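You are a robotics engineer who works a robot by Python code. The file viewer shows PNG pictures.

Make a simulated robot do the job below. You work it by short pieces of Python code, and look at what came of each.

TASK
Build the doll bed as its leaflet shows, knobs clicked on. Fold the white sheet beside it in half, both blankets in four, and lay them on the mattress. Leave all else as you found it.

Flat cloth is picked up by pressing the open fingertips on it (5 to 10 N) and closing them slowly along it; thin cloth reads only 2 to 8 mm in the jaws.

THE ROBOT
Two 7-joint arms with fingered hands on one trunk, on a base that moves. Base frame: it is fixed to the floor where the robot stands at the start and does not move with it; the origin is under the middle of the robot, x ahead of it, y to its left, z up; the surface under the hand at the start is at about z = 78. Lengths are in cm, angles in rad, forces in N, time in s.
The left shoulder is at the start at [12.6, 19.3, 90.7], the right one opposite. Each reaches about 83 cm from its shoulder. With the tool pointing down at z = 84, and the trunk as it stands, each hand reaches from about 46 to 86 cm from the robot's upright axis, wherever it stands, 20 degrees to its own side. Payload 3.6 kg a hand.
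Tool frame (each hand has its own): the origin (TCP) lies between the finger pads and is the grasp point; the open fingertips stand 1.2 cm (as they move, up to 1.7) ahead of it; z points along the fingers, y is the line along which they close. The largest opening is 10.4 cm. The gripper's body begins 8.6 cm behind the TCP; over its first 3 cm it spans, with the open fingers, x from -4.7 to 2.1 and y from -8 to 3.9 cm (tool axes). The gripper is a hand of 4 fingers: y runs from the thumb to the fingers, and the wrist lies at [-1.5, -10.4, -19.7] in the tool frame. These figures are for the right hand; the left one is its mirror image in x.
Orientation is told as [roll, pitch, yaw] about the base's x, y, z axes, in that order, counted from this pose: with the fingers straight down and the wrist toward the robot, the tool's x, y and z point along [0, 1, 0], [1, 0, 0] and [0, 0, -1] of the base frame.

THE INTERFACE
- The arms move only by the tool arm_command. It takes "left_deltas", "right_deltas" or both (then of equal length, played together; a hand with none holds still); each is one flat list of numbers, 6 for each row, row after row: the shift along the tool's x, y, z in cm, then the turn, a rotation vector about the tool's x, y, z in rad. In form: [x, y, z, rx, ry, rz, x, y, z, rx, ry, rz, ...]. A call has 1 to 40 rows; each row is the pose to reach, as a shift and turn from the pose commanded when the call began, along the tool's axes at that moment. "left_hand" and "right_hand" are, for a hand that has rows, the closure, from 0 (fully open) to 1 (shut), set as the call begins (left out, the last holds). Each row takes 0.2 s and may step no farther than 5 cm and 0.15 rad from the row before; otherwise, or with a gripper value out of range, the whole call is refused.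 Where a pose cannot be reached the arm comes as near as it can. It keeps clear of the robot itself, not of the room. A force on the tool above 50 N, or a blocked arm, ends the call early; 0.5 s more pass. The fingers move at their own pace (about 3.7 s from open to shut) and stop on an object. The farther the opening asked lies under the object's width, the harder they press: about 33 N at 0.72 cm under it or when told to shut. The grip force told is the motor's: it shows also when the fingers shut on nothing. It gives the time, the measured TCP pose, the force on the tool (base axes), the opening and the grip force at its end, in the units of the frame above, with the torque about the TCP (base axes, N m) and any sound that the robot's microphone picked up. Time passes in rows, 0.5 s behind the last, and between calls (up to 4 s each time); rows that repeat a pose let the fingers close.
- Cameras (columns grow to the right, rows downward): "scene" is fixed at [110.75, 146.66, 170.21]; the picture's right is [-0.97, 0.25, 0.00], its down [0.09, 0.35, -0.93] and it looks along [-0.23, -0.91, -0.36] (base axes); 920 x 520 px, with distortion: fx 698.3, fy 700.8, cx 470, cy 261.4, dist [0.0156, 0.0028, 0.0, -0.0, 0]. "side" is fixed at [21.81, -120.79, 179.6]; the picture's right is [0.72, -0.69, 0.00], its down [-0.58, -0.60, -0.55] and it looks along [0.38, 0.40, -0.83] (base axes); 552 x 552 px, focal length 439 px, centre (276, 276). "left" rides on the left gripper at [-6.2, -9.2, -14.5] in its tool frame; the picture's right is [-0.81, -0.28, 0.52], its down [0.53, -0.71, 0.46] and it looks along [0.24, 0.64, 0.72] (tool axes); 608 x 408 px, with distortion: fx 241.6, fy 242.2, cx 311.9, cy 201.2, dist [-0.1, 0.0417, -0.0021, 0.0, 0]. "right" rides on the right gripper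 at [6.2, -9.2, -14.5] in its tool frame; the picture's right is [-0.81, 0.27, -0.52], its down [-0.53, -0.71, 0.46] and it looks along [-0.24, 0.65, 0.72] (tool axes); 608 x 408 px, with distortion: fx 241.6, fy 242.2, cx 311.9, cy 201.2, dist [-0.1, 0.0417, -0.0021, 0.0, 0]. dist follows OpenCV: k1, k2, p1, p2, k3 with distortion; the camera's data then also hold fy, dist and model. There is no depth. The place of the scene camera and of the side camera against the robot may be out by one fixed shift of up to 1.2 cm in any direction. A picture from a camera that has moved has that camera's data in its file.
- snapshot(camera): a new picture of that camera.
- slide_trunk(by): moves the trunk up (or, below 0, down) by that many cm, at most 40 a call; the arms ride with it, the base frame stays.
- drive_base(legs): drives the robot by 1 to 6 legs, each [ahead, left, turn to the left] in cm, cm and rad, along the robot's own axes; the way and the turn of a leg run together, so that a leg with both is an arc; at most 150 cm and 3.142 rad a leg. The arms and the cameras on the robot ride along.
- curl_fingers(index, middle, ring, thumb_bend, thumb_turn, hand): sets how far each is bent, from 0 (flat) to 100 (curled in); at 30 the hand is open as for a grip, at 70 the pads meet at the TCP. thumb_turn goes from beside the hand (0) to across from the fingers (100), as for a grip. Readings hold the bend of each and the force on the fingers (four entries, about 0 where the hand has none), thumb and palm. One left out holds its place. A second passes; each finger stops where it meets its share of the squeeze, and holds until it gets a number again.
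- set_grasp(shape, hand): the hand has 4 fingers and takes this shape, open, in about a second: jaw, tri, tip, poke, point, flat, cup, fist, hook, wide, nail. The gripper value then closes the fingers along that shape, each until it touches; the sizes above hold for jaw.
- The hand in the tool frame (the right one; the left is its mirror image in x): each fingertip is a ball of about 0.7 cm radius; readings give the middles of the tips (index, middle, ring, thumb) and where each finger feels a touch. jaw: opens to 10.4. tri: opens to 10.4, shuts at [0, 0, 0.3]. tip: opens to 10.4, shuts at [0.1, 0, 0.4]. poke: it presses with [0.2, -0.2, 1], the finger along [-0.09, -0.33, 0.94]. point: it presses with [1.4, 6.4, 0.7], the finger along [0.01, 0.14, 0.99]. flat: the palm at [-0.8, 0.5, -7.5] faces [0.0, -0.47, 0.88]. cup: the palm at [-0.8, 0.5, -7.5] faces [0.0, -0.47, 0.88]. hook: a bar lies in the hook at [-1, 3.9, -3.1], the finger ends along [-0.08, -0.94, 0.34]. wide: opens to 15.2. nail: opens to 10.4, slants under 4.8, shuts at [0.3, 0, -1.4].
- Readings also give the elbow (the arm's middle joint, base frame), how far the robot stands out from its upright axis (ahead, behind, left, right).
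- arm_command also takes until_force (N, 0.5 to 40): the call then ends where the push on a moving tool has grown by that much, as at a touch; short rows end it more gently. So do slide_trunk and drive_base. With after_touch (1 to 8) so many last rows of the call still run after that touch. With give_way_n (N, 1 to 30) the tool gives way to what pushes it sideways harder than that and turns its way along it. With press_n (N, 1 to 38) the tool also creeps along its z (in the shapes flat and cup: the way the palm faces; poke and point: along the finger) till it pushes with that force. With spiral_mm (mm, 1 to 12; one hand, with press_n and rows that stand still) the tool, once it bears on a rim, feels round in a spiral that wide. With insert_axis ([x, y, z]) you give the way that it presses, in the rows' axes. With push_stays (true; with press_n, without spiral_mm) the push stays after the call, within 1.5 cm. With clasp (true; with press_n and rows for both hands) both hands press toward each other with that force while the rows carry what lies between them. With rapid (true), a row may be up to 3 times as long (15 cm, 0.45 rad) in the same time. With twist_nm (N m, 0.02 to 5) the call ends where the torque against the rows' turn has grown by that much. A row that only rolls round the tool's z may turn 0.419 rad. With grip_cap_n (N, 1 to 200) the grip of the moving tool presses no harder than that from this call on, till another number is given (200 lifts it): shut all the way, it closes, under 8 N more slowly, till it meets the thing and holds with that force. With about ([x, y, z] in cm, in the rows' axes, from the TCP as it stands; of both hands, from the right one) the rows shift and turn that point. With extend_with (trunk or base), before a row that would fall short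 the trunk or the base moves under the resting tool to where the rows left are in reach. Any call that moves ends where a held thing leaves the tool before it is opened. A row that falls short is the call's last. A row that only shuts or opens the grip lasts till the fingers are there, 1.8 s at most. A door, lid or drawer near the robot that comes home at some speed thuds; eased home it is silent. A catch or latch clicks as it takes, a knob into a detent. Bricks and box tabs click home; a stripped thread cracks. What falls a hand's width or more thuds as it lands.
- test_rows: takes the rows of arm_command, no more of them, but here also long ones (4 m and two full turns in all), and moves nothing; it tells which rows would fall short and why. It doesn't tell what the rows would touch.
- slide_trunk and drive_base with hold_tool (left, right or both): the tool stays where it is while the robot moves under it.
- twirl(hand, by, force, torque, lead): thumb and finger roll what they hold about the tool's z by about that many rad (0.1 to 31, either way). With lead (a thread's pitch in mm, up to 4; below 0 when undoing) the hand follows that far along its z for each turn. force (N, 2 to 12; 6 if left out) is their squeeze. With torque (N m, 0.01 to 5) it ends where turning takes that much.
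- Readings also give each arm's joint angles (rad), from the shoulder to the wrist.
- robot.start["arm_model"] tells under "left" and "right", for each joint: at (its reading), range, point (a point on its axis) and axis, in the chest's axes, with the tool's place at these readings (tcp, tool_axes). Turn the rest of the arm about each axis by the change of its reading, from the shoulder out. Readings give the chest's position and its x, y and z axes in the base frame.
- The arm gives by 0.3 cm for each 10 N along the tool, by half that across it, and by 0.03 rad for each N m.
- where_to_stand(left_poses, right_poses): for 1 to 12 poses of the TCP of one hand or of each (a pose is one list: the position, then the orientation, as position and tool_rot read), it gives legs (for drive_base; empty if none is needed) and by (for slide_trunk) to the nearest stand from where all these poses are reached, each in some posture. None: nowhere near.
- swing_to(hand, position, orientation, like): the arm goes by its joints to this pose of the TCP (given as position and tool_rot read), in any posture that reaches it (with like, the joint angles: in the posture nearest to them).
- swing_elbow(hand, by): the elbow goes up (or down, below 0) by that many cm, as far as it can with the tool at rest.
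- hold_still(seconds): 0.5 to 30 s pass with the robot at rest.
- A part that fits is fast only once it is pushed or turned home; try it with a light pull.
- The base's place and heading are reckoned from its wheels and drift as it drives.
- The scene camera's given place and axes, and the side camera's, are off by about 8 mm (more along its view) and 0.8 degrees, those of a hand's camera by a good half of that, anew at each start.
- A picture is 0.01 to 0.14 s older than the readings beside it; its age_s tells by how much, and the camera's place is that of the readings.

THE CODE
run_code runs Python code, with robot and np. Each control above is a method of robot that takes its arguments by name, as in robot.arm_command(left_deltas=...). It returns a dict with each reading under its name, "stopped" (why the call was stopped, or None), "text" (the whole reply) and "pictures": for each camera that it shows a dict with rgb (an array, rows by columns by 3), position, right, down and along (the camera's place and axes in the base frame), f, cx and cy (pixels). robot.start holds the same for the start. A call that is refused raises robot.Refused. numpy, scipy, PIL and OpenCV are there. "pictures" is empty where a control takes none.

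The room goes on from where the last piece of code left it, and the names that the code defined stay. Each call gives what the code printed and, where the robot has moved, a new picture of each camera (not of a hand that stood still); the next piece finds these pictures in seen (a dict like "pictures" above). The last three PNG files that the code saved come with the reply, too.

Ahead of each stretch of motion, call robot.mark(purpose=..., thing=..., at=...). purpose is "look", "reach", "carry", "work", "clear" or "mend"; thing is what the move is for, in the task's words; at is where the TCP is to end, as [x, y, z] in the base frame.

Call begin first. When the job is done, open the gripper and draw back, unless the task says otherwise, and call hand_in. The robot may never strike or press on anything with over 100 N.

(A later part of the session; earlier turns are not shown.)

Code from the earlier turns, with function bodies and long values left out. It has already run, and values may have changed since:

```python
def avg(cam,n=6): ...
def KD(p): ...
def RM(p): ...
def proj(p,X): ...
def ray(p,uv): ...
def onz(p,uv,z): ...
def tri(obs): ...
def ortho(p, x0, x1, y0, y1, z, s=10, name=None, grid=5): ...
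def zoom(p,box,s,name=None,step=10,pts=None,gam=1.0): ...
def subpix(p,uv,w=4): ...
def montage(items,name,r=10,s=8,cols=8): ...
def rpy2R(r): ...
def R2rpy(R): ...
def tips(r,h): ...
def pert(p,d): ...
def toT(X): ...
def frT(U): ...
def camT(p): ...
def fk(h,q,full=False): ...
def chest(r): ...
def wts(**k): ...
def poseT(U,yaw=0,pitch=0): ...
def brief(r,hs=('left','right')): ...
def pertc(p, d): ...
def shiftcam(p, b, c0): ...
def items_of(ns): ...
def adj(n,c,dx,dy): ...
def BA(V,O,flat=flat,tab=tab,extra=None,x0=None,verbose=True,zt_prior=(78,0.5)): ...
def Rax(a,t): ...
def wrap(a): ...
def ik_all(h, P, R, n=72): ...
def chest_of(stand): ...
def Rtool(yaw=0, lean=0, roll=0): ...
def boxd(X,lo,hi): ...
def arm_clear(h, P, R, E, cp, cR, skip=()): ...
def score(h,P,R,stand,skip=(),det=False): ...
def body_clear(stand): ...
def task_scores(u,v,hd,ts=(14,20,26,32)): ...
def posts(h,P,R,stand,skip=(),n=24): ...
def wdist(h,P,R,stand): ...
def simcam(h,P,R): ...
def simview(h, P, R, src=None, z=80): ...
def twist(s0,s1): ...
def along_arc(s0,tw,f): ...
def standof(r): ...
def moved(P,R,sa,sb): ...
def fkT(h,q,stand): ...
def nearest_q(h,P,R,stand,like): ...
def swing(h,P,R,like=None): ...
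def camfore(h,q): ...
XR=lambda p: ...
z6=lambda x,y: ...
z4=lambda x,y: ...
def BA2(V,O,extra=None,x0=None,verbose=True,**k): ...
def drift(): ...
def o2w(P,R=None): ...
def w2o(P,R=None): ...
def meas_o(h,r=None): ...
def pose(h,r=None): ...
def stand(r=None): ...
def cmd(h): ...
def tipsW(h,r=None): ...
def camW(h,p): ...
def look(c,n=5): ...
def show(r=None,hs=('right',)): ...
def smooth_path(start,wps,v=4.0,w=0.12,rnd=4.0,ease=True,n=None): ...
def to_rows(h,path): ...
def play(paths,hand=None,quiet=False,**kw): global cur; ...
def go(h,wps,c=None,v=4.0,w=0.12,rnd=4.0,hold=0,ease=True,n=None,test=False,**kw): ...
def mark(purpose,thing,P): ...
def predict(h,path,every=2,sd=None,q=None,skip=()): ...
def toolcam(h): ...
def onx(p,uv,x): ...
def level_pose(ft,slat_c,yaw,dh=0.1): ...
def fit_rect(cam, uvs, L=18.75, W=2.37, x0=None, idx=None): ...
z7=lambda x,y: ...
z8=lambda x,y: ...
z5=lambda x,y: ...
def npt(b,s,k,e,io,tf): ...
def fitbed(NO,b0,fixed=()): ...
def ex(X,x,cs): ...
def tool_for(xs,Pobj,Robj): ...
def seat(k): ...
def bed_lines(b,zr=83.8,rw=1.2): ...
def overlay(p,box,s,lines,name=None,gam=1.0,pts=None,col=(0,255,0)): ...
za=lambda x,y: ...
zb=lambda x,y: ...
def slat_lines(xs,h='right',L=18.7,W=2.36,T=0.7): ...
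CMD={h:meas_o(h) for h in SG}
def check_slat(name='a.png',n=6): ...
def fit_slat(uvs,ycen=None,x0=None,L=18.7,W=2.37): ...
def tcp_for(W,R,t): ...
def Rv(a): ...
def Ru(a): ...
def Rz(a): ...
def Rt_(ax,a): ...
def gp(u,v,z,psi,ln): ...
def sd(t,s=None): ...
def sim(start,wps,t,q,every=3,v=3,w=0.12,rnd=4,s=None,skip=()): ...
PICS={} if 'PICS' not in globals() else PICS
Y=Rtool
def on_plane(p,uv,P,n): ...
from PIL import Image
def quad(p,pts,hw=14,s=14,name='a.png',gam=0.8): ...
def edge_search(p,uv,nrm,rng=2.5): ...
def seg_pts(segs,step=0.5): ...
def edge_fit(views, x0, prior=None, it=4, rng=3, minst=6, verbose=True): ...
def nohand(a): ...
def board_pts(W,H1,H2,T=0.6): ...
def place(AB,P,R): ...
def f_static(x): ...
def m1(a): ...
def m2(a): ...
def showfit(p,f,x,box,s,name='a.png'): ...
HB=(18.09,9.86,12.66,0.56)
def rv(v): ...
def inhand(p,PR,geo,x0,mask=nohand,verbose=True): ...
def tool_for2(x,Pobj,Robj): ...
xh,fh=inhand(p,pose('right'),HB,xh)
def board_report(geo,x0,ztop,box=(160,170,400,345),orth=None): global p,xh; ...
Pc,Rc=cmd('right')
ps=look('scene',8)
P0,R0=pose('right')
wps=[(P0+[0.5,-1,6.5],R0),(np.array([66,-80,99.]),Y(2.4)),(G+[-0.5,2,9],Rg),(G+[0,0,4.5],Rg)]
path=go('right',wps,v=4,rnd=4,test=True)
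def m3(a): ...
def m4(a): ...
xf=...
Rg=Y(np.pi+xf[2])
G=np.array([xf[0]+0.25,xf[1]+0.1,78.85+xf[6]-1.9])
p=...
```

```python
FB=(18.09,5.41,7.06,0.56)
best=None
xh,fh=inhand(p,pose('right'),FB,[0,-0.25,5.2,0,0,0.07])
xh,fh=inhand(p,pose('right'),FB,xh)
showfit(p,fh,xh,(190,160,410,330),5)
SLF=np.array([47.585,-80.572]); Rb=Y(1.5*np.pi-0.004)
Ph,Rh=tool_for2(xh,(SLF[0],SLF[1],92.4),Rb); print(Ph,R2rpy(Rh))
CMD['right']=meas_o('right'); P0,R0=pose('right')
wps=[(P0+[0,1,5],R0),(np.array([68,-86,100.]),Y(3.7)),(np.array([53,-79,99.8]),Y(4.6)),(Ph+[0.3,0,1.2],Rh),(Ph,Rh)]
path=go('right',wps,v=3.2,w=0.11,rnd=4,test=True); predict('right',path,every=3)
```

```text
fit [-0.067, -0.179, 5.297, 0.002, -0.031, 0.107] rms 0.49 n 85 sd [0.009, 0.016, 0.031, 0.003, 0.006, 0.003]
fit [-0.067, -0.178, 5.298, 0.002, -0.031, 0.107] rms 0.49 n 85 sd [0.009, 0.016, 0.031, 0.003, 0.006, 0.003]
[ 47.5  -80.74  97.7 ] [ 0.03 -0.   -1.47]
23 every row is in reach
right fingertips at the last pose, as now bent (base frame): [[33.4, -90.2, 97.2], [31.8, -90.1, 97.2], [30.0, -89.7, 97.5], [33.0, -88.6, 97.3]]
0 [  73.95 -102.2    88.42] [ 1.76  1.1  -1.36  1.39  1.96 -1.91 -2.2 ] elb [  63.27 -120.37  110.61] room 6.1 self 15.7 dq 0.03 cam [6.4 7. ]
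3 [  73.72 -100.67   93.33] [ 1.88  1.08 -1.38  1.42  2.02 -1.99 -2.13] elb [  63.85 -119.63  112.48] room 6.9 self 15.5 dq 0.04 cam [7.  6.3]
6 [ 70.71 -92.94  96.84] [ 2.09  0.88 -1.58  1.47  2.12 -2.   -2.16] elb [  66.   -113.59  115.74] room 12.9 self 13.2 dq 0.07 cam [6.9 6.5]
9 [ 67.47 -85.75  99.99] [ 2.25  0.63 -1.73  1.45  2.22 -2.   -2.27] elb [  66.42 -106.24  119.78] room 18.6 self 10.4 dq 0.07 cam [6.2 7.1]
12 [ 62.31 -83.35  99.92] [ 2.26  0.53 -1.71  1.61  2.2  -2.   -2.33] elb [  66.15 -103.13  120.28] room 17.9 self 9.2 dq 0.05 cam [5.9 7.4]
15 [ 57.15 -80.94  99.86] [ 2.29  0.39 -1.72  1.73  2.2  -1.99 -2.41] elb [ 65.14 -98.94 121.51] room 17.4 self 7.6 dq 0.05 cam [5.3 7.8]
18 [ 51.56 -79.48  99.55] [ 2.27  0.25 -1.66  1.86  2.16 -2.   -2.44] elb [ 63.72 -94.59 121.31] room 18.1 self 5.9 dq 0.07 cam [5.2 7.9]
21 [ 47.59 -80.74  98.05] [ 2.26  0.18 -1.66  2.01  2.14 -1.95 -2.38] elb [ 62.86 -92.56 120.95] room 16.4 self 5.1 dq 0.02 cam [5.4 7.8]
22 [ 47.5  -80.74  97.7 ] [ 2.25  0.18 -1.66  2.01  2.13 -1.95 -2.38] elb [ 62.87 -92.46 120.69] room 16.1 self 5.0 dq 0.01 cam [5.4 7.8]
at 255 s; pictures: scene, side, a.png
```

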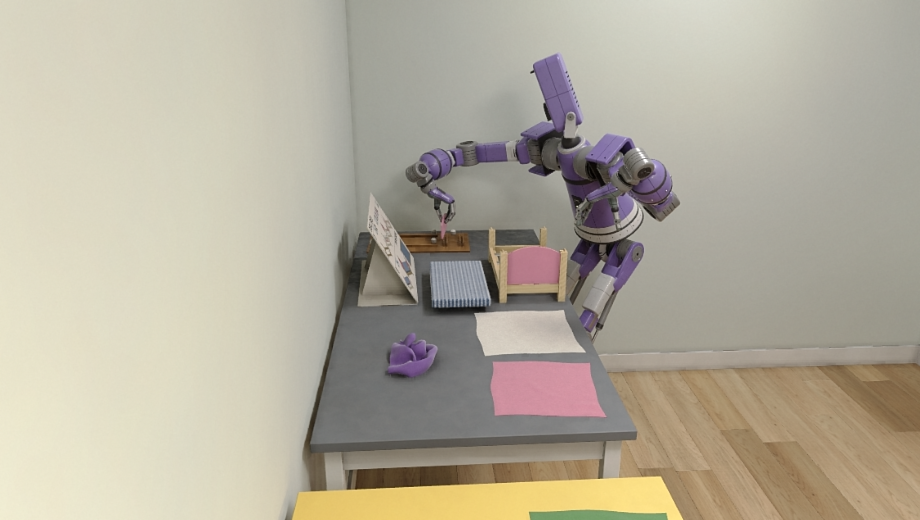

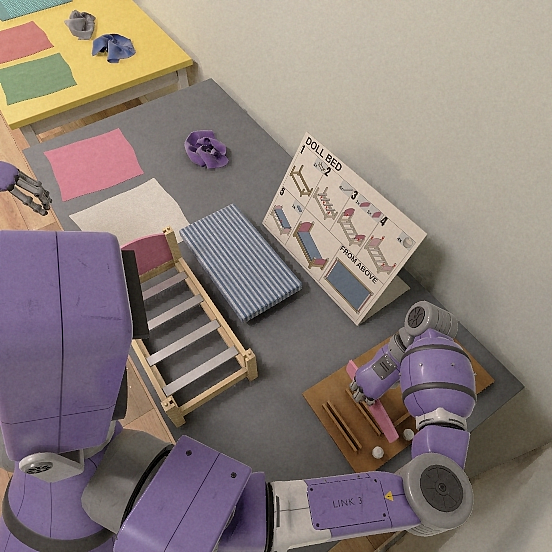

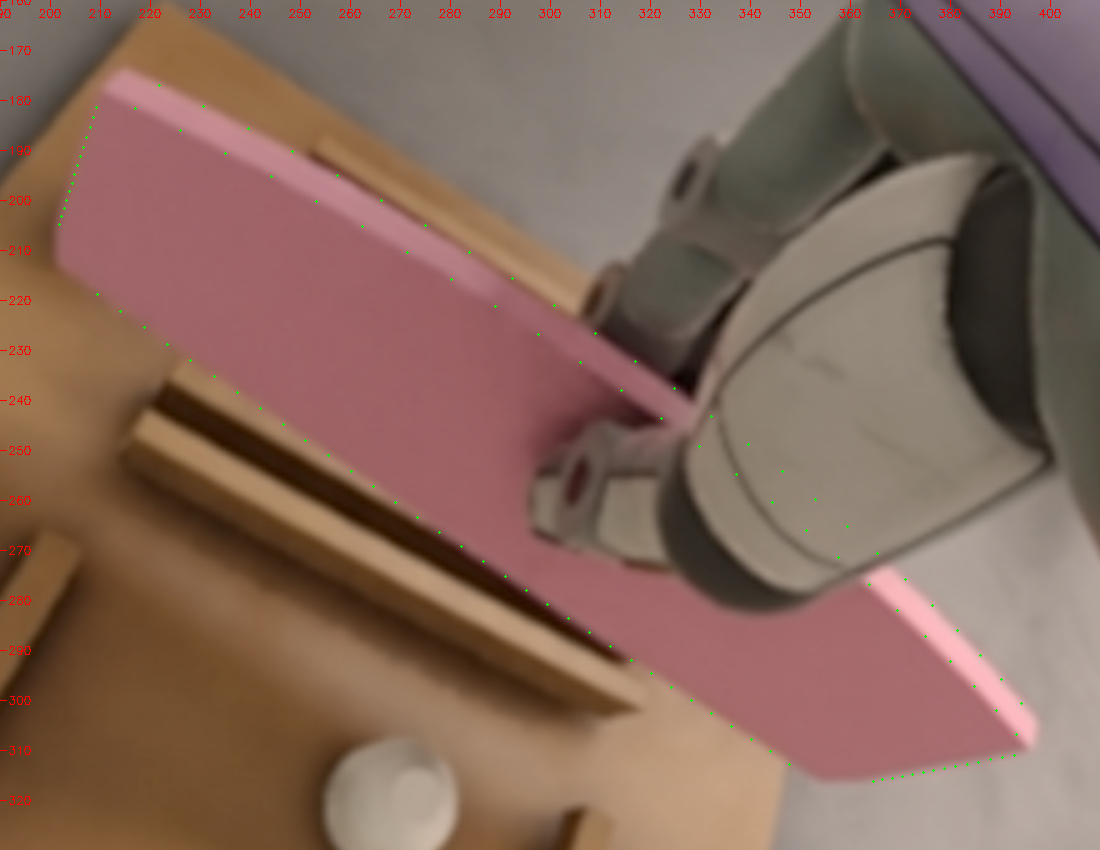

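```python
r=go('right',wps,v=3.2,w=0.11,rnd=4)
Pb,Rb_=board_report(FB,xh,90.47,orth=(39,57,-80.5)); PICS['fb4']=p
```

```text
t 259.9 stopped: None | trunk 23.6
 right P [ 47.41 -80.81  97.68] rpy [ 0.033 -0.004 -1.47 ] F [0.2  0.03 0.3 ] Tq [ 0.05  0.06 -0.02] w 0.03 g 14.4 ff [12.3, 2.4, 1.2, 0.1, 14.4, 0.1]
   q [ 2.48  0.15 -1.82  2.05  2.23 -1.77 -2.47] elb [ 61.75 -91.88 126.  ] camfore [4.1 8.5]
  > right_touch: [[0.23, 0.23, 0.39], [-0.94, 0.17, 0.3], [-2.64, -0.36, 0.02], [-0.06, -0.54, 0.32]]
  > right joints allow a turn about the tool's z of: [2.618, -0.873]
  > stops so far: 1
fit [-0.21, -0.254, 5.317, 0.023, -0.054, 0.202] rms 0.28 n 88 sd [0.01, 0.015, 0.03, 0.003, 0.007, 0.004]
bottom ends [ 56.35 -81.48  92.15] [ 38.36 -79.68  92.56] top [ 47.56 -80.81 102.35]
at 260 s; pictures: scene, right, side, a.png
```

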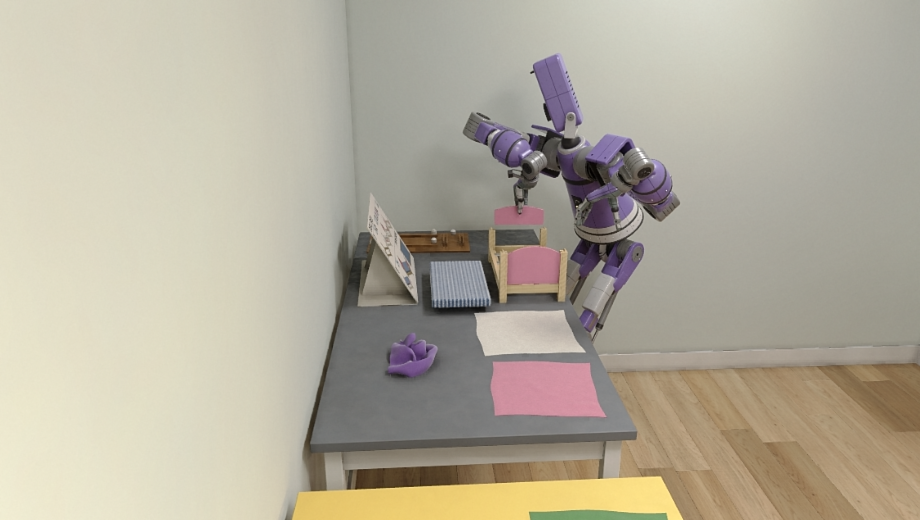

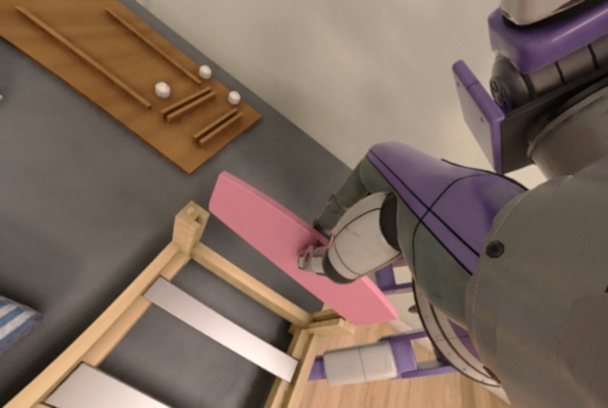

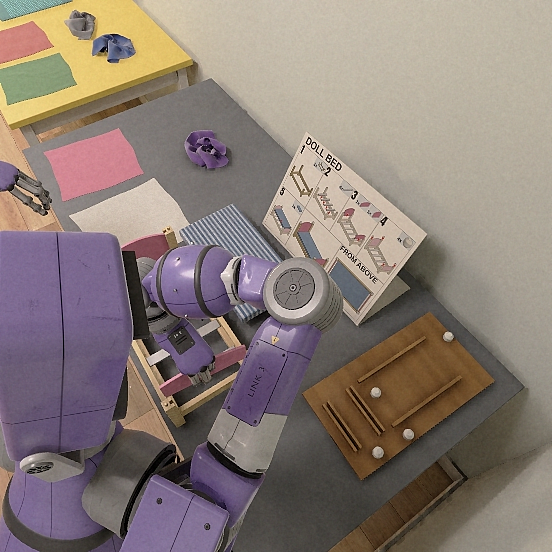

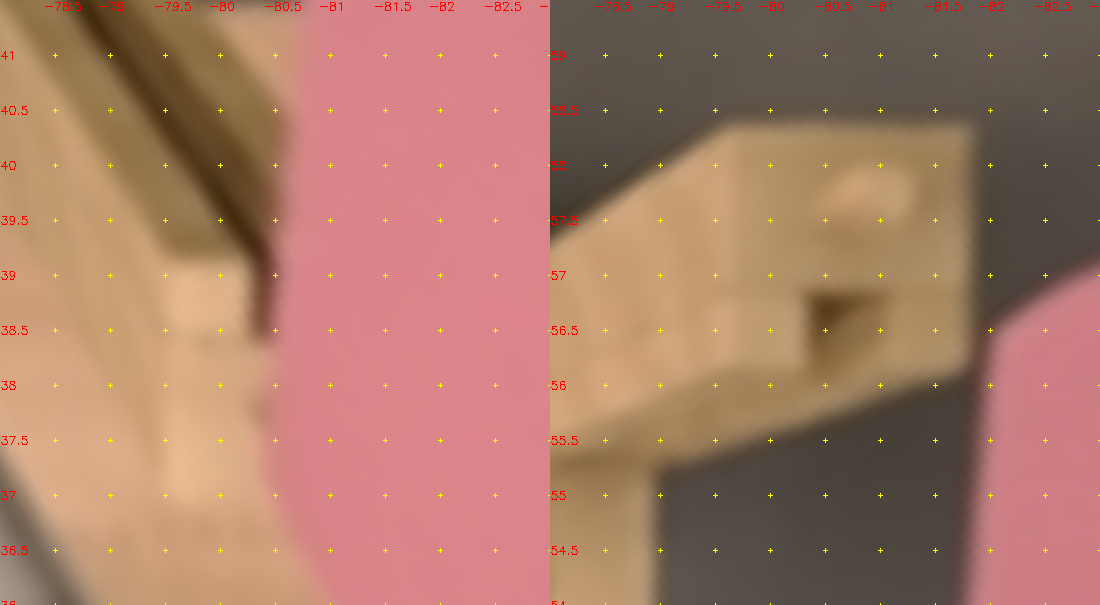

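```python
SLF=np.array([47.635,-80.66])
Ph,Rh=tool_for2(xh,(SLF[0],SLF[1],90.95),Rb)
CMD['right']=meas_o('right')
r=go('right',[(Ph+[0,0,0.9],Rh),(Ph,Rh)],v=0.5,w=0.04,rnd=0.3)
Pb,Rb_=board_report(FB,xh,90.47,orth=(39,57,-80.5))
```

```text
t 261.5 stopped: None | trunk 23.6
 right P [ 47.58 -80.79  96.24] rpy [ 0.052 -0.024 -1.37 ] F [0.08 0.12 0.1 ] Tq [ 0.02  0.04 -0.01] w 0.00 g 15.2 ff [10.2, 1.3, 2.3, 0.0, 13.9, 0.0]
   q [ 2.46  0.11 -1.84  2.07  2.16 -1.78 -2.51] elb [ 61.45 -90.71 125.1 ] camfore [3.9 8.6]
  > right_touch: [[0.71, 0.17, 0.45], [-1.13, 0.0, 0.19], [-2.83, -0.23, 0.13], [0.03, -0.5, 0.35]]
  > right joints allow a turn about the tool's z of: [2.618, -0.873]
  > stops so far: 1
fit [-0.608, -0.746, 5.162, 0.091, 0.064, 0.14] rms 1.14 n 52 sd [0.208, 0.039, 0.054, 0.006, 0.04, 0.02]
bottom ends [ 56.1  -79.71  92.05] [ 38.16 -80.79  90.03] top [ 46.06 -81.1  100.94]
at 261 s; pictures: scene, right, side, a.png
```

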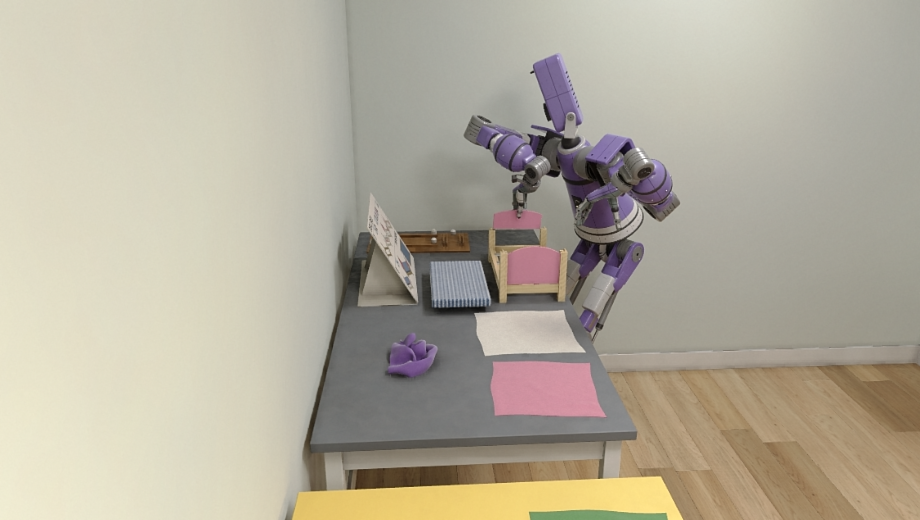

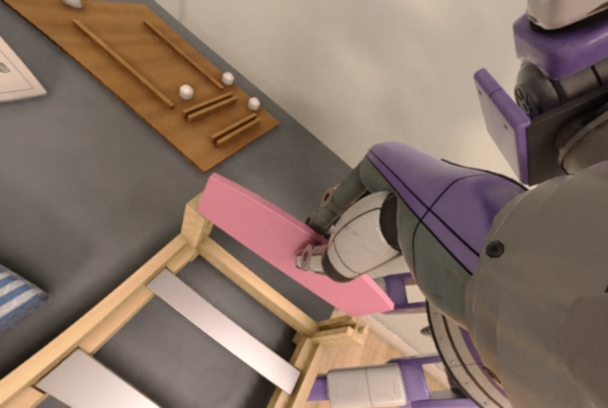

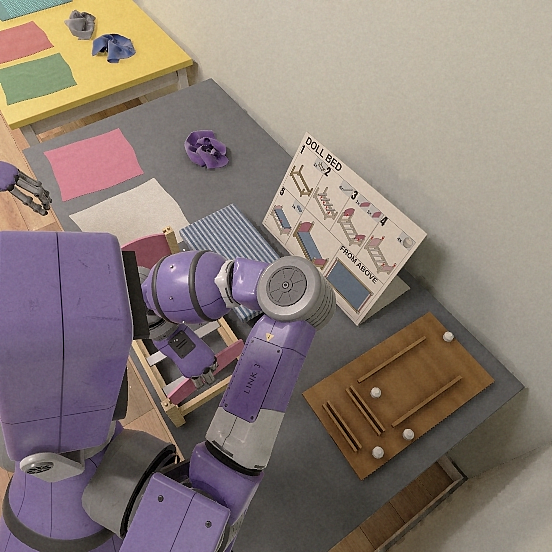

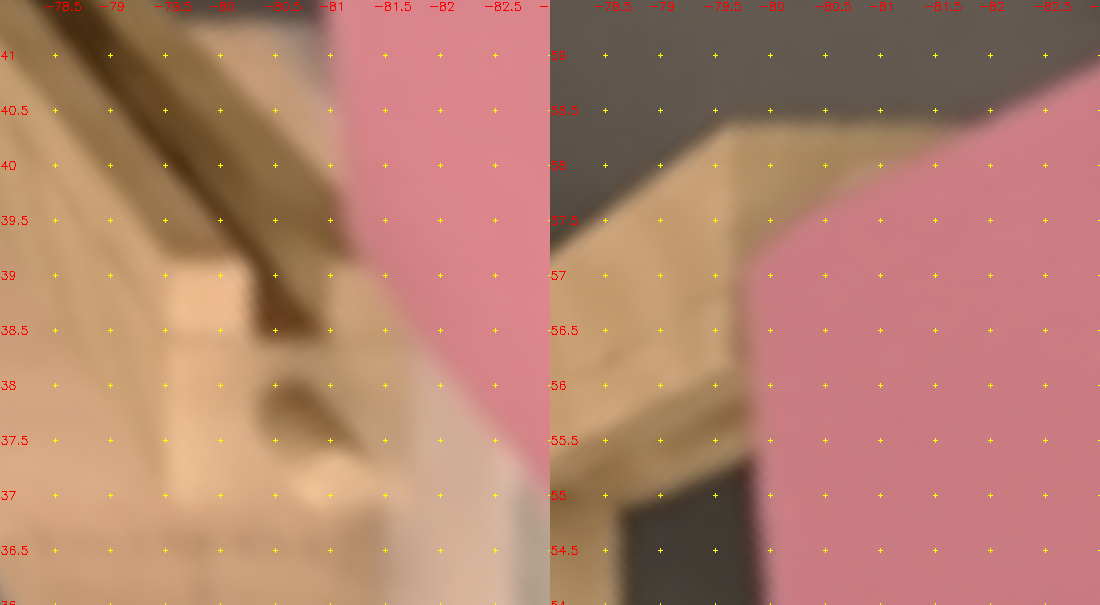

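```python
def inhand_ms(p,geo,x0):
    best=None
    AB=board_pts(*geo); P,R=pose('right')
    f=lambda x: place(AB,P+R@x[:3],R@rv(x[3:]))
    for yw in np.arange(-0.05,0.26,0.03):
      for pt in (-0.06,-0.02,0.02):
        x=np.array(x0,float); x[5]=yw; x[4]=pt; x[0]=pt*5
        A,B=f(x); a=proj(p,A); b=proj(p,B); t=b-a; t/=np.linalg.norm(t,axis=1)[:,None]; nn=np.c_[-t[:,1],t[:,0]]
        ok=nohand(a); o,sg=edge_search(p,a[ok][::2],nn[ok][::2],rng=1.5)
        sc=np.minimum(sg,25).mean()
        if best is None or sc>best[0]: best=(sc,x)
    x,f=inhand(p,(P,R),geo,best[1],verbose=False)
    return inhand(p,(P,R),geo,x)
for i in range(4):
    p=look('right',1); xh,fh=inhand_ms(p,FB,[0,-0.2,5.3,0,0,0.1]); print(p['raw'].get('age_s'))
```

```text
fit [0.291, -0.288, 5.378, 0.026, 0.006, 0.096] rms 0.37 n 88 sd [0.013, 0.018, 0.039, 0.003, 0.007, 0.004]
0.047
fit [0.3, -0.297, 5.355, 0.025, 0.011, 0.093] rms 0.35 n 88 sd [0.012, 0.018, 0.038, 0.003, 0.006, 0.003]
0.047
fit [0.3, -0.292, 5.367, 0.025, 0.01, 0.094] rms 0.36 n 88 sd [0.013, 0.018, 0.039, 0.003, 0.006, 0.004]
0.047
fit [0.298, -0.29, 5.379, 0.026, 0.008, 0.096] rms 0.38 n 88 sd [0.013, 0.018, 0.039, 0.003, 0.006, 0.004]
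0.047
at 261 s; pictures: none, as the robot has not moved
```

```python
for i in range(4):
    cur=robot.hold_still(seconds=0.5)
    p=look('right',2); xh,fh=inhand_ms(p,FB,[0,-0.2,5.3,0,0,0.1]); print(cur['right_finger forces'],cur['right_bend'],cur['right_fingertips'])
```

```text
fit [0.051, -0.138, 5.358, 0.007, 0.003, 0.14] rms 0.34 n 86 sd [0.011, 0.018, 0.038, 0.003, 0.007, 0.004]
[11.4, 1.6, 1.9, 0.0, 14.5, 0.0] [70.0, 71.0, 71.0, 69.0, 100.0] [[0.16, 0.58, 0.42], [-1.15, 0.63, 0.29], [-2.84, 0.34, -0.07], [-0.02, -0.9, 0.21]]
fit [0.04, -0.138, 5.4, 0.009, -0.005, 0.144] rms 0.39 n 86 sd [0.011, 0.018, 0.038, 0.003, 0.007, 0.004]
[11.5, 1.6, 1.9, 0.0, 14.4, 0.0] [70.0, 71.0, 71.0, 69.0, 100.0] [[0.16, 0.58, 0.42], [-1.15, 0.63, 0.29], [-2.84, 0.34, -0.07], [-0.02, -0.9, 0.21]]
fit [0.03, -0.158, 5.378, 0.009, 0.002, 0.139] rms 0.31 n 86 sd [0.011, 0.018, 0.037, 0.003, 0.007, 0.004]
[11.2, 1.6, 2.0, 0.0, 14.3, 0.0] [70.0, 71.0, 71.0, 69.0, 100.0] [[0.16, 0.58, 0.42], [-1.15, 0.63, 0.29], [-2.84, 0.34, -0.07], [-0.11, -0.94, 0.26]]
fit [0.027, -0.172, 5.368, 0.009, 0.002, 0.139] rms 0.33 n 86 sd [0.01, 0.017, 0.037, 0.003, 0.007, 0.004]
[11.3, 1.6, 1.9, 0.1, 14.2, 0.1] [70.0, 71.0, 71.0, 69.0, 100.0] [[0.16, 0.58, 0.42], [-1.15, 0.63, 0.29], [-2.84, 0.34, -0.07], [-0.11, -0.94, 0.26]]
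at 264 s; pictures: scene, side
```

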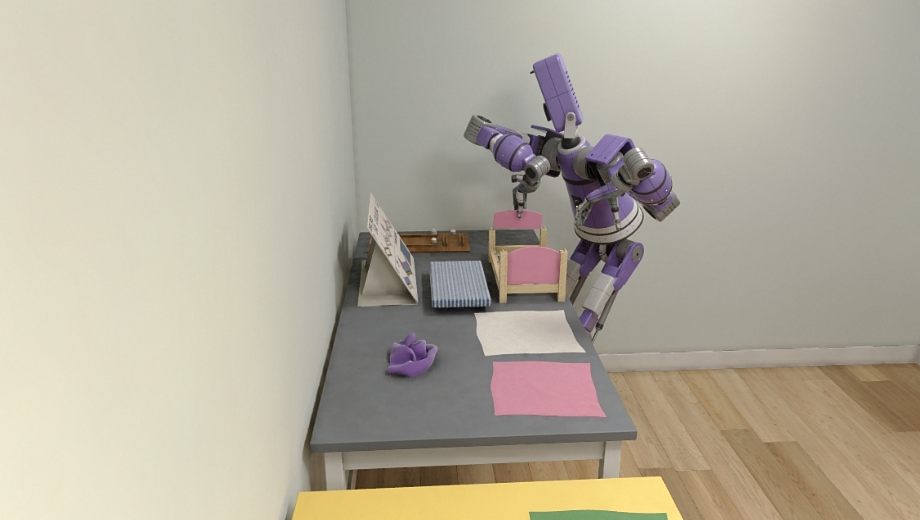

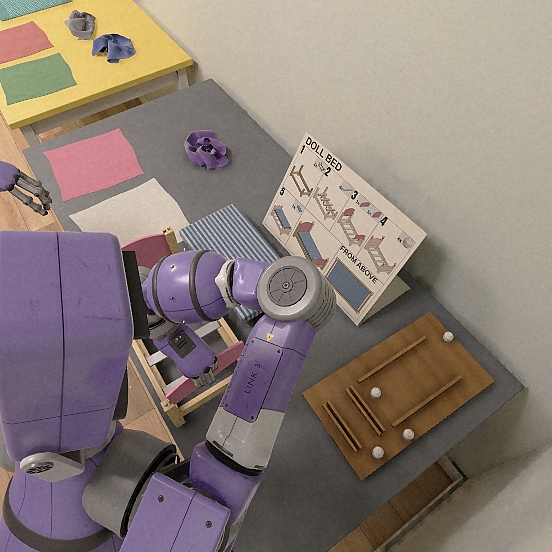

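```python
Pb,Rb_=board_report(FB,xh,90.47,orth=(39,57,-80.5))
ps=look('scene',8); zoom(ps,(480,195,560,260),12,'b.png',step=5)
```

```text
fit [0.027, -0.174, 5.363, 0.009, 0.003, 0.138] rms 0.32 n 85 sd [0.01, 0.017, 0.037, 0.003, 0.006, 0.004]
bottom ends [ 56.96 -80.11  91.43] [ 38.95 -81.28  90.4 ] top [ 47.38 -80.65 100.9 ]
at 264 s; pictures: a.png, b.png
```

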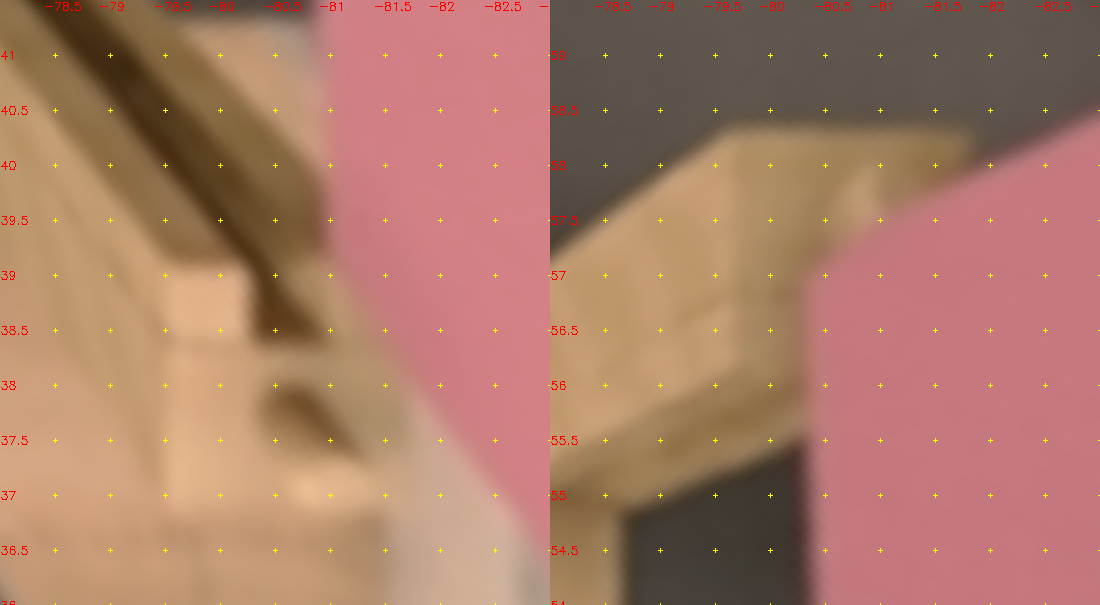

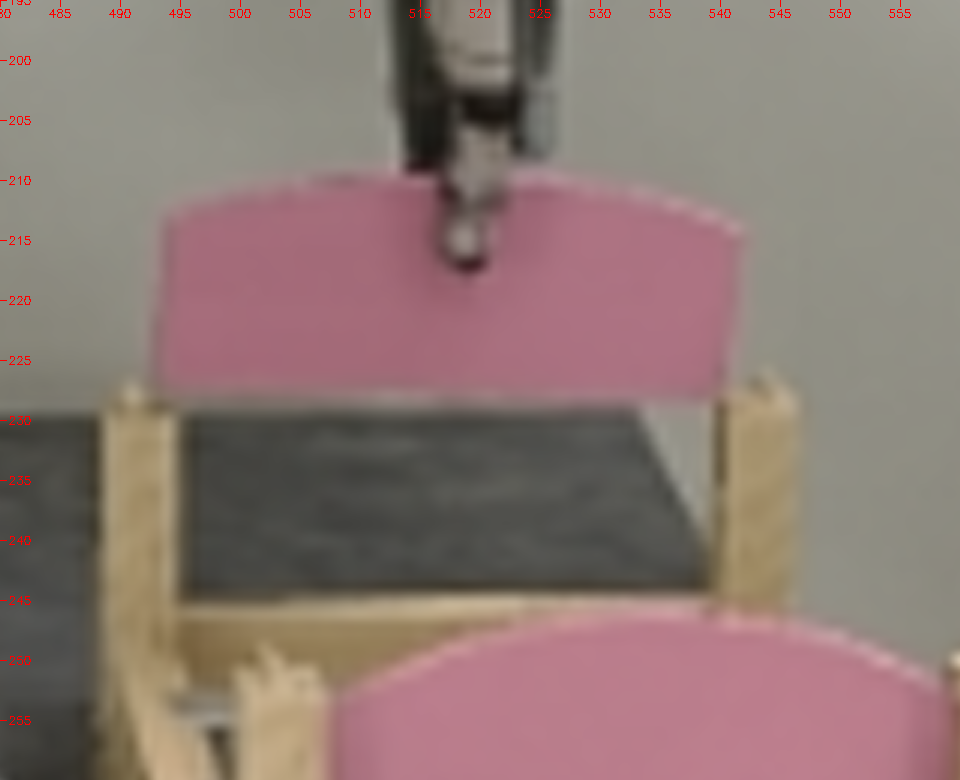

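```python
Ph,Rh=tool_for2(xh,(SLF[0],SLF[1],91.0),Rb)
CMD['right']=meas_o('right'); P0,R0=pose('right')
r=go('right',[(P0+[0,0,0.45],R0),(Ph,Rh)],v=0.25,w=0.02,rnd=0.2,hold=3)
Pb,Rb_=board_report(FB,xh,90.47,orth=(39,57,-80.5))
```

```text
t 266.4 stopped: None | trunk 23.7
 right P [ 47.62 -80.8   96.36] rpy [-0.005 -0.01  -1.436] F [ 0.06  0.21 -0.3 ] Tq [-0.02  0.02 -0.02] w 0.00 g 14.8 ff [10.9, 1.1, 2.2, 0.0, 13.8, 0.0]
   q [ 2.44  0.15 -1.84  2.04  2.19 -1.76 -2.52] elb [ 62.15 -91.81 124.9 ] camfore [3.7 8.7]
  > left_mean force: [0.25, -0.21, -0.12]
  > right_mean force: [0.2, 0.31, -0.11]
  > right_touch: [[0.3, 0.25, 0.37], [-1.05, 0.07, 0.32], [-2.73, -0.27, 0.04], [-0.17, -0.51, 0.25]]
  > right joints allow a turn about the tool's z of: [2.618, -0.873]
  > stops so far: 1
fit [-0.099, -0.238, 5.378, 0.02, -0.014, 0.143] rms 0.33 n 87 sd [0.011, 0.017, 0.035, 0.003, 0.006, 0.004]
bottom ends [ 56.5  -80.7   90.81] [ 38.43 -80.56  91.15] top [ 47.65 -80.72 100.98]
at 266 s; pictures: scene, right, side, a.png
```

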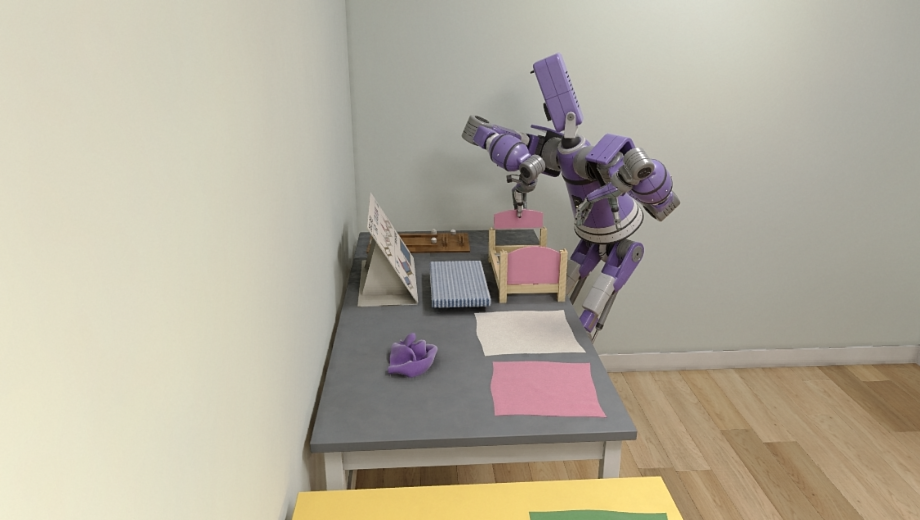

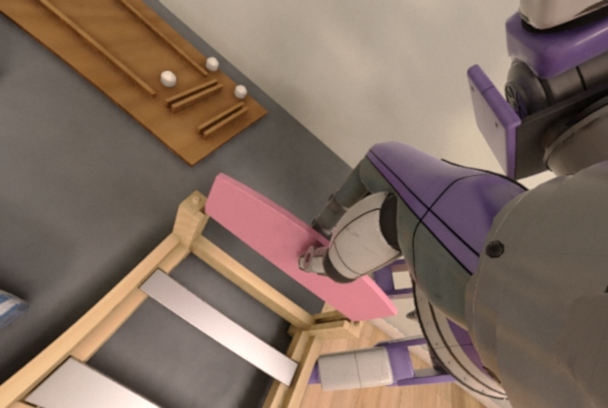

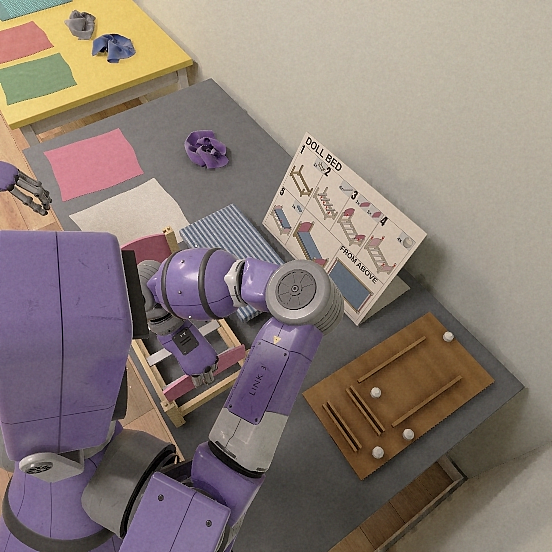

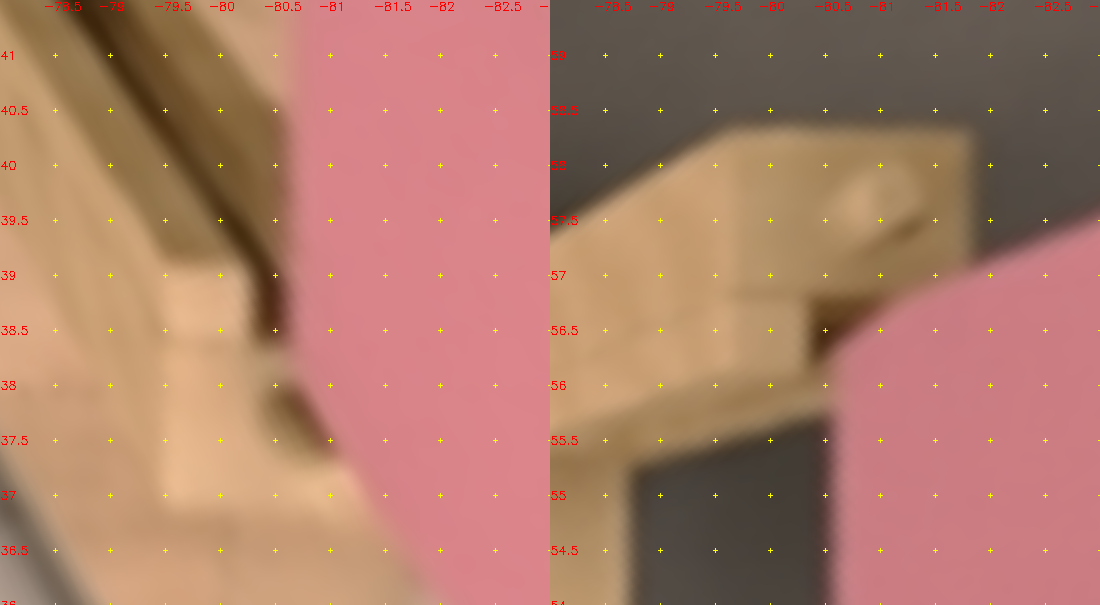

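```python
Pc,Rc=cmd('right')
dlt=np.array([0.12,-0.035,0])
mark('work','footboard',Pc+[0,0,-7])
r=go('right',[(Pc+dlt+[0,0,-0.12],Rc),(Pc+dlt+[0,0,-1.9],Rc)],v=0.17,rnd=0.02,ease=False,until_force=2.0)
xh,fh=inhand_ms(look('right',4),FB,[0,-0.2,5.3,0,0,0.1])
Pb,Rb_=board_report(FB,xh,90.47,orth=(39,57,-80.5))
```

```text
t 269.1 stopped: None | trunk 23.7
 right P [ 47.7  -80.78  94.44] rpy [-0.003 -0.01  -1.435] F [ 0.15  0.33 -0.1 ] Tq [-0.03  0.05 -0.02] w 0.00 g 15.3 ff [11.1, 1.5, 2.1, 0.1, 13.9, 0.1]
   q [ 2.4   0.15 -1.87  2.04  2.15 -1.74 -2.52] elb [ 62.37 -91.37 123.6 ] camfore [3.7 8.7]
  > right_touch: [[0.28, 0.17, 0.43], [-0.91, 0.06, 0.24], [-2.71, -0.28, -0.04], [-0.2, -0.5, 0.32]]
  > right joints allow a turn about the tool's z of: [2.618, -0.873]
  > stops so far: 1
fit [-0.232, -0.233, 5.369, 0.017, -0.026, 0.145] rms 0.41 n 86 sd [0.011, 0.018, 0.038, 0.003, 0.007, 0.004]
fit [-0.228, -0.237, 5.363, 0.018, -0.025, 0.145] rms 0.38 n 86 sd [0.012, 0.018, 0.038, 0.003, 0.007, 0.004]
bottom ends [ 56.47 -80.71  88.82] [ 38.4  -80.55  89.33] top [ 47.71 -80.69  99.07]
at 269 s; pictures: scene, right, side, a.png
```

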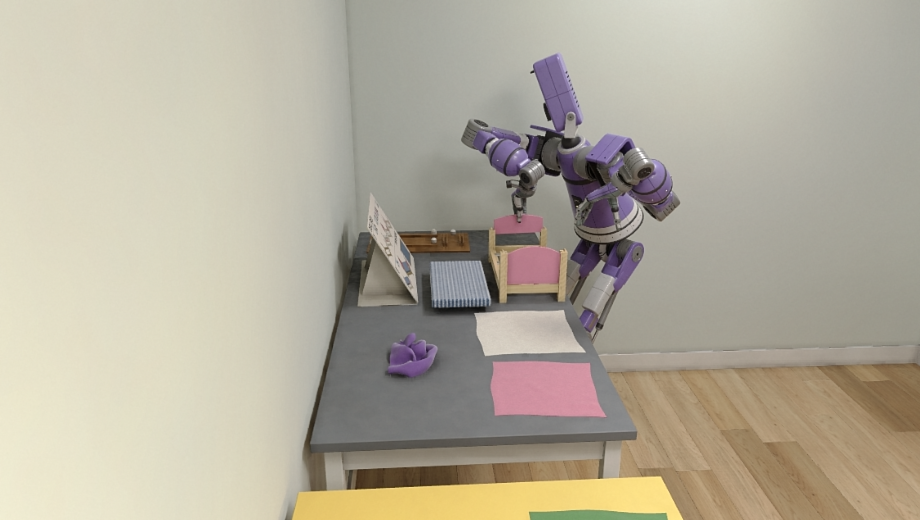

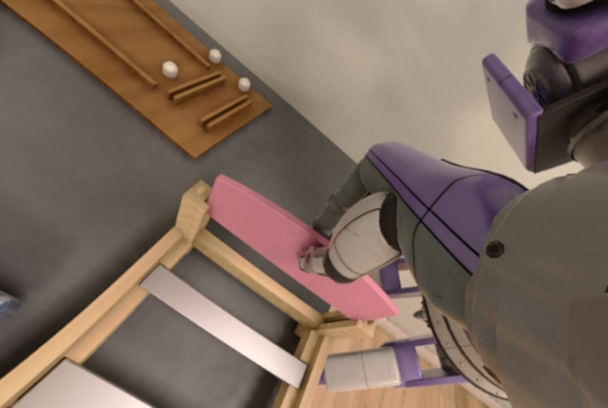

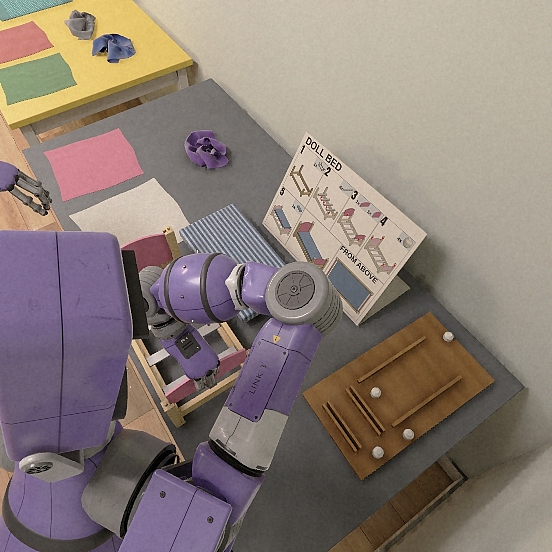

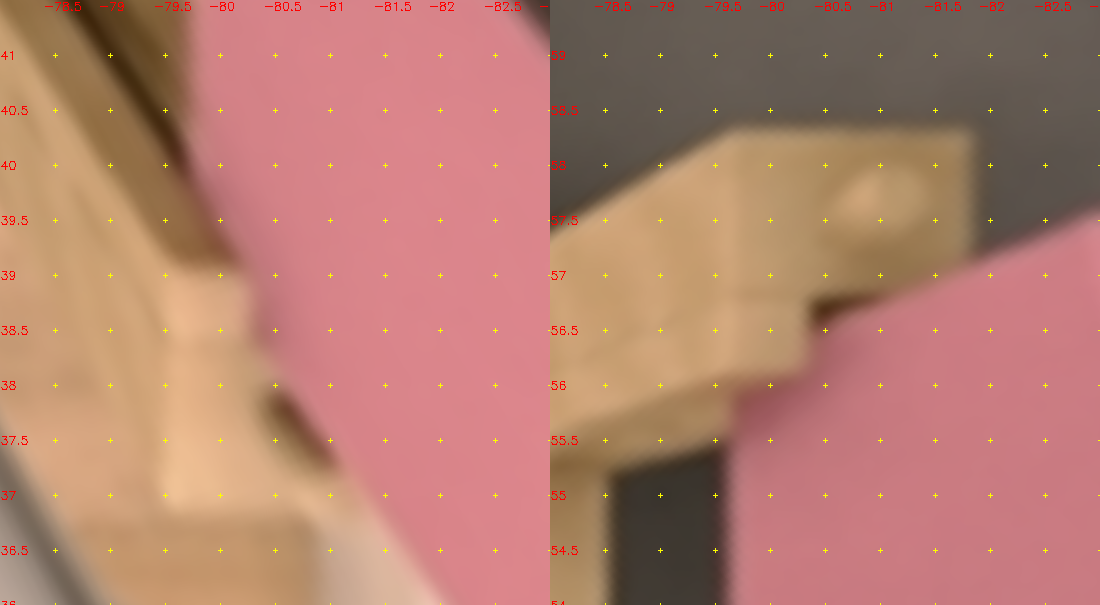

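```python
Pc,Rc=cmd('right')
r=go('right',[(Pc+[0.02,0.03,-5.6],Rc)],v=0.4,ease=False,until_force=4)
p=look('right',8); PICS['fb5']=p
zoom(p,(140,120,440,380),4,'a.png',step=10,gam=0.8)
```

```text
t 272.8 stopped: stopped in row 15 (right hand): the force on the tool changed by as much as was asked; the commanded pose now lies on the row's line, as far along as the tool got | trunk 23.8
 right P [ 47.72 -80.81  89.33] rpy [-0.003 -0.01  -1.436] F [0.36 0.27 1.6 ] Tq [ 0.01  0.02 -0.02] w 0.00 g 14.6 ff [11.2, 1.4, 1.5, 0.0, 13.6, 0.0]
   q [ 2.3   0.12 -1.96  2.02  2.03 -1.67 -2.5 ] elb [ 62.58 -90.21 120.5 ] camfore [3.4 8.8]
  > right_touch: [[0.18, 0.26, 0.4], [-0.91, 0.12, 0.32], [-2.69, -0.29, -0.08], [-0.28, -0.48, 0.28]]
  > right joints allow a turn about the tool's z of: [2.618, -0.873]
  > stops so far: 1
  > stopped in row 15 (right hand): the force on the tool changed by as much as was asked; the commanded pose now lies on the row's line, as far along as the tool got
at 273 s; pictures: scene, right, side, a.png
```

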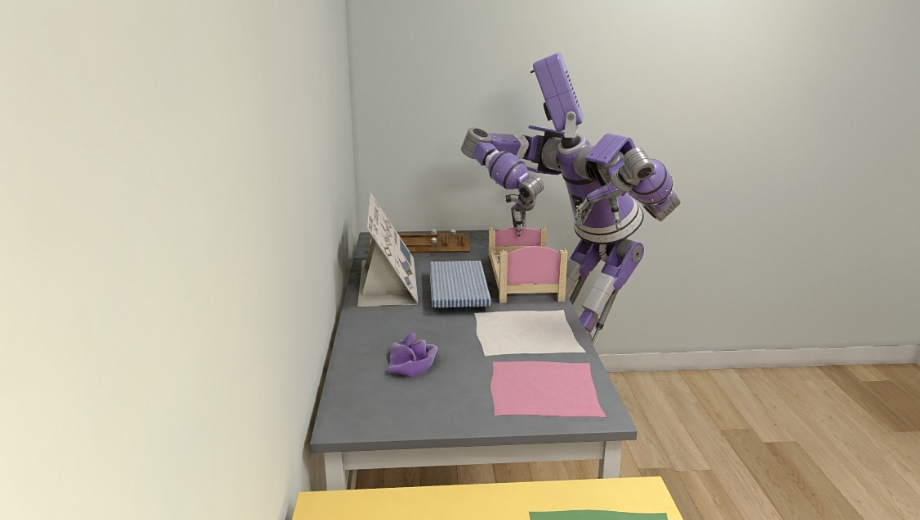

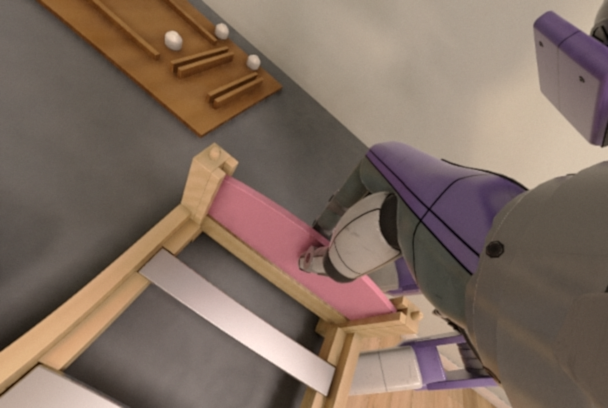

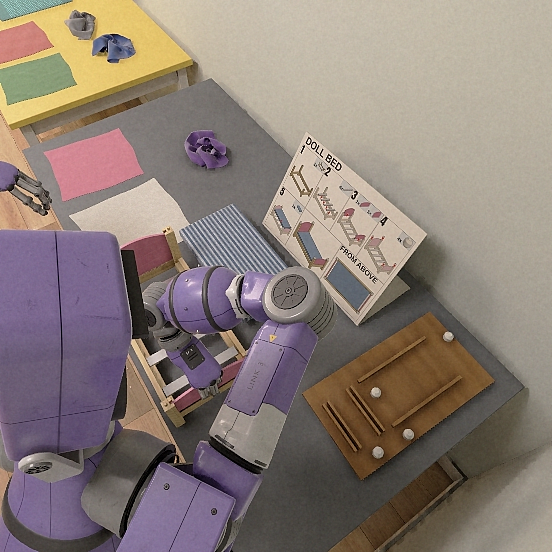

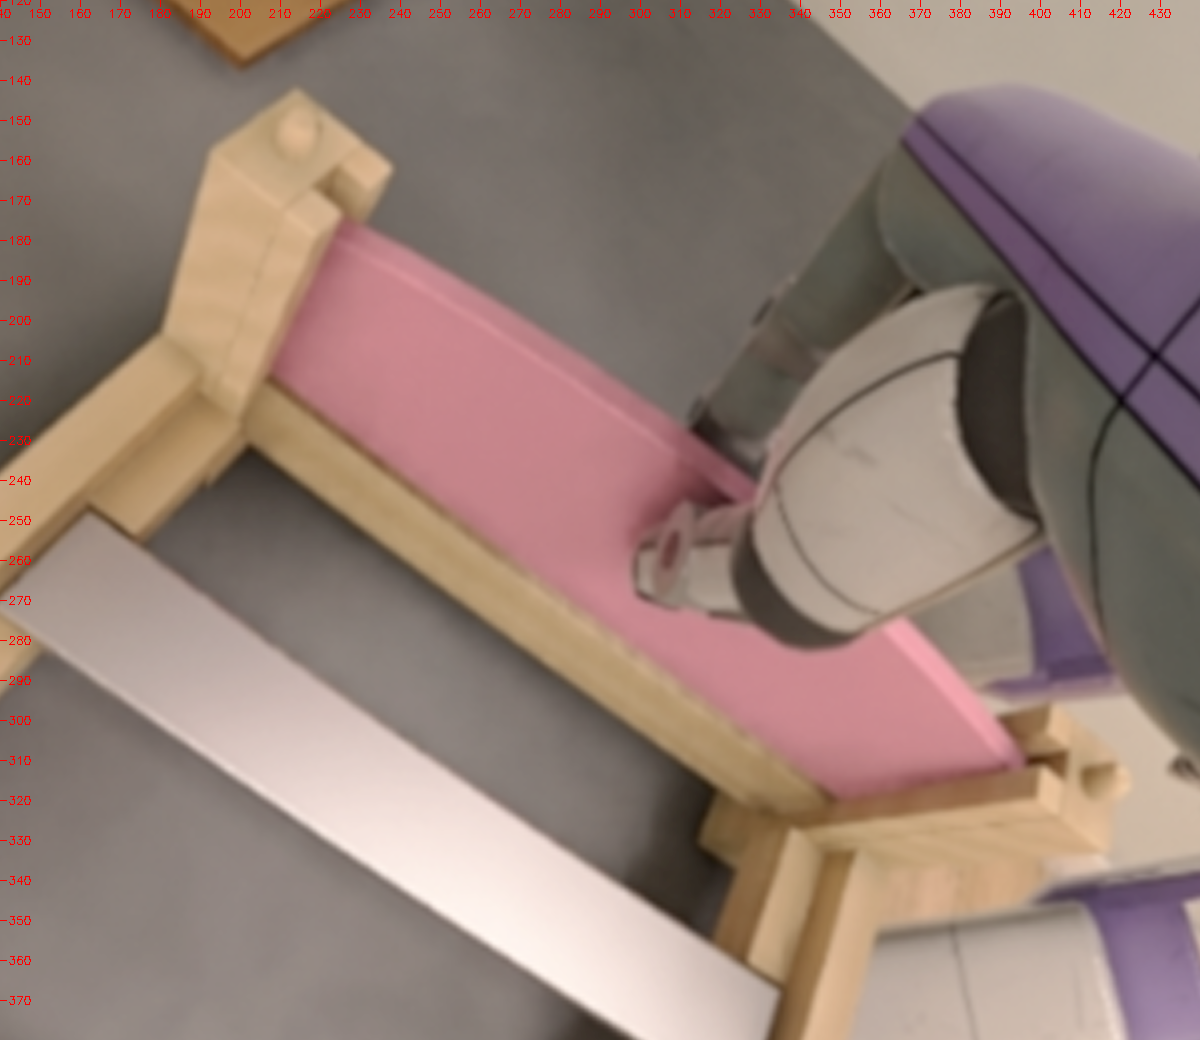

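```python
KN={'k1':(78.3,-100.6),'k2':(78.3,-111.5),'k3':(70.3,-111.0),'k4':(102.3,-100.2)}
ims=[]
for key,k in (('fb5','k1'),('fb5','k2'),('fb2','k2'),('fb2','k1'),('fb3','k1'),('fb1','k3')):
    pp=PICS[key]; uv=proj(pp,np.array([[*KN[k],80.0]]))[0]; dist=np.linalg.norm(np.array(pp['position'])-[*KN[k],80])
    hw=int(round(241*2.2/dist)); x,y=int(uv[0]),int(uv[1]); s=400/(2*hw)
    zoom(pp,(x-hw,y-hw,x+hw,y+hw),s,'_t.png',step=5); ims.append(Image.open('_t.png').copy().resize((400,400)))
    dd=np.array([*KN[k],80])-np.array(pp['position']); print(key,k,uv,dist.round(1),'elev',np.degrees(np.arcsin(-dd[2]/dist)).round(0))
M=Image.new('RGB',(1200,800))
for i,im in enumerate(ims): M.paste(im,((i%3)*400,(i//3)*400))
M.save('a.png')
ps=look('scene',10); zoom(ps,(425,222,465,250),25,'b.png',step=5)
```

```text
fb5 k1 [173.08  39.85] 46.3 elev 32.0
fb5 k2 [220.27  29.54] 54.0 elev 27.0
fb2 k2 [160.82 253.57] 19.9 elev 74.0
fb2 k1 [289.96 316.1 ] 21.5 elev 63.0
fb3 k1 [270.96 320.37] 25.1 elev 67.0
fb1 k3 [209.07 207.1 ] 27.1 elev 62.0
at 273 s; pictures: _t.png, a.png, b.png
```

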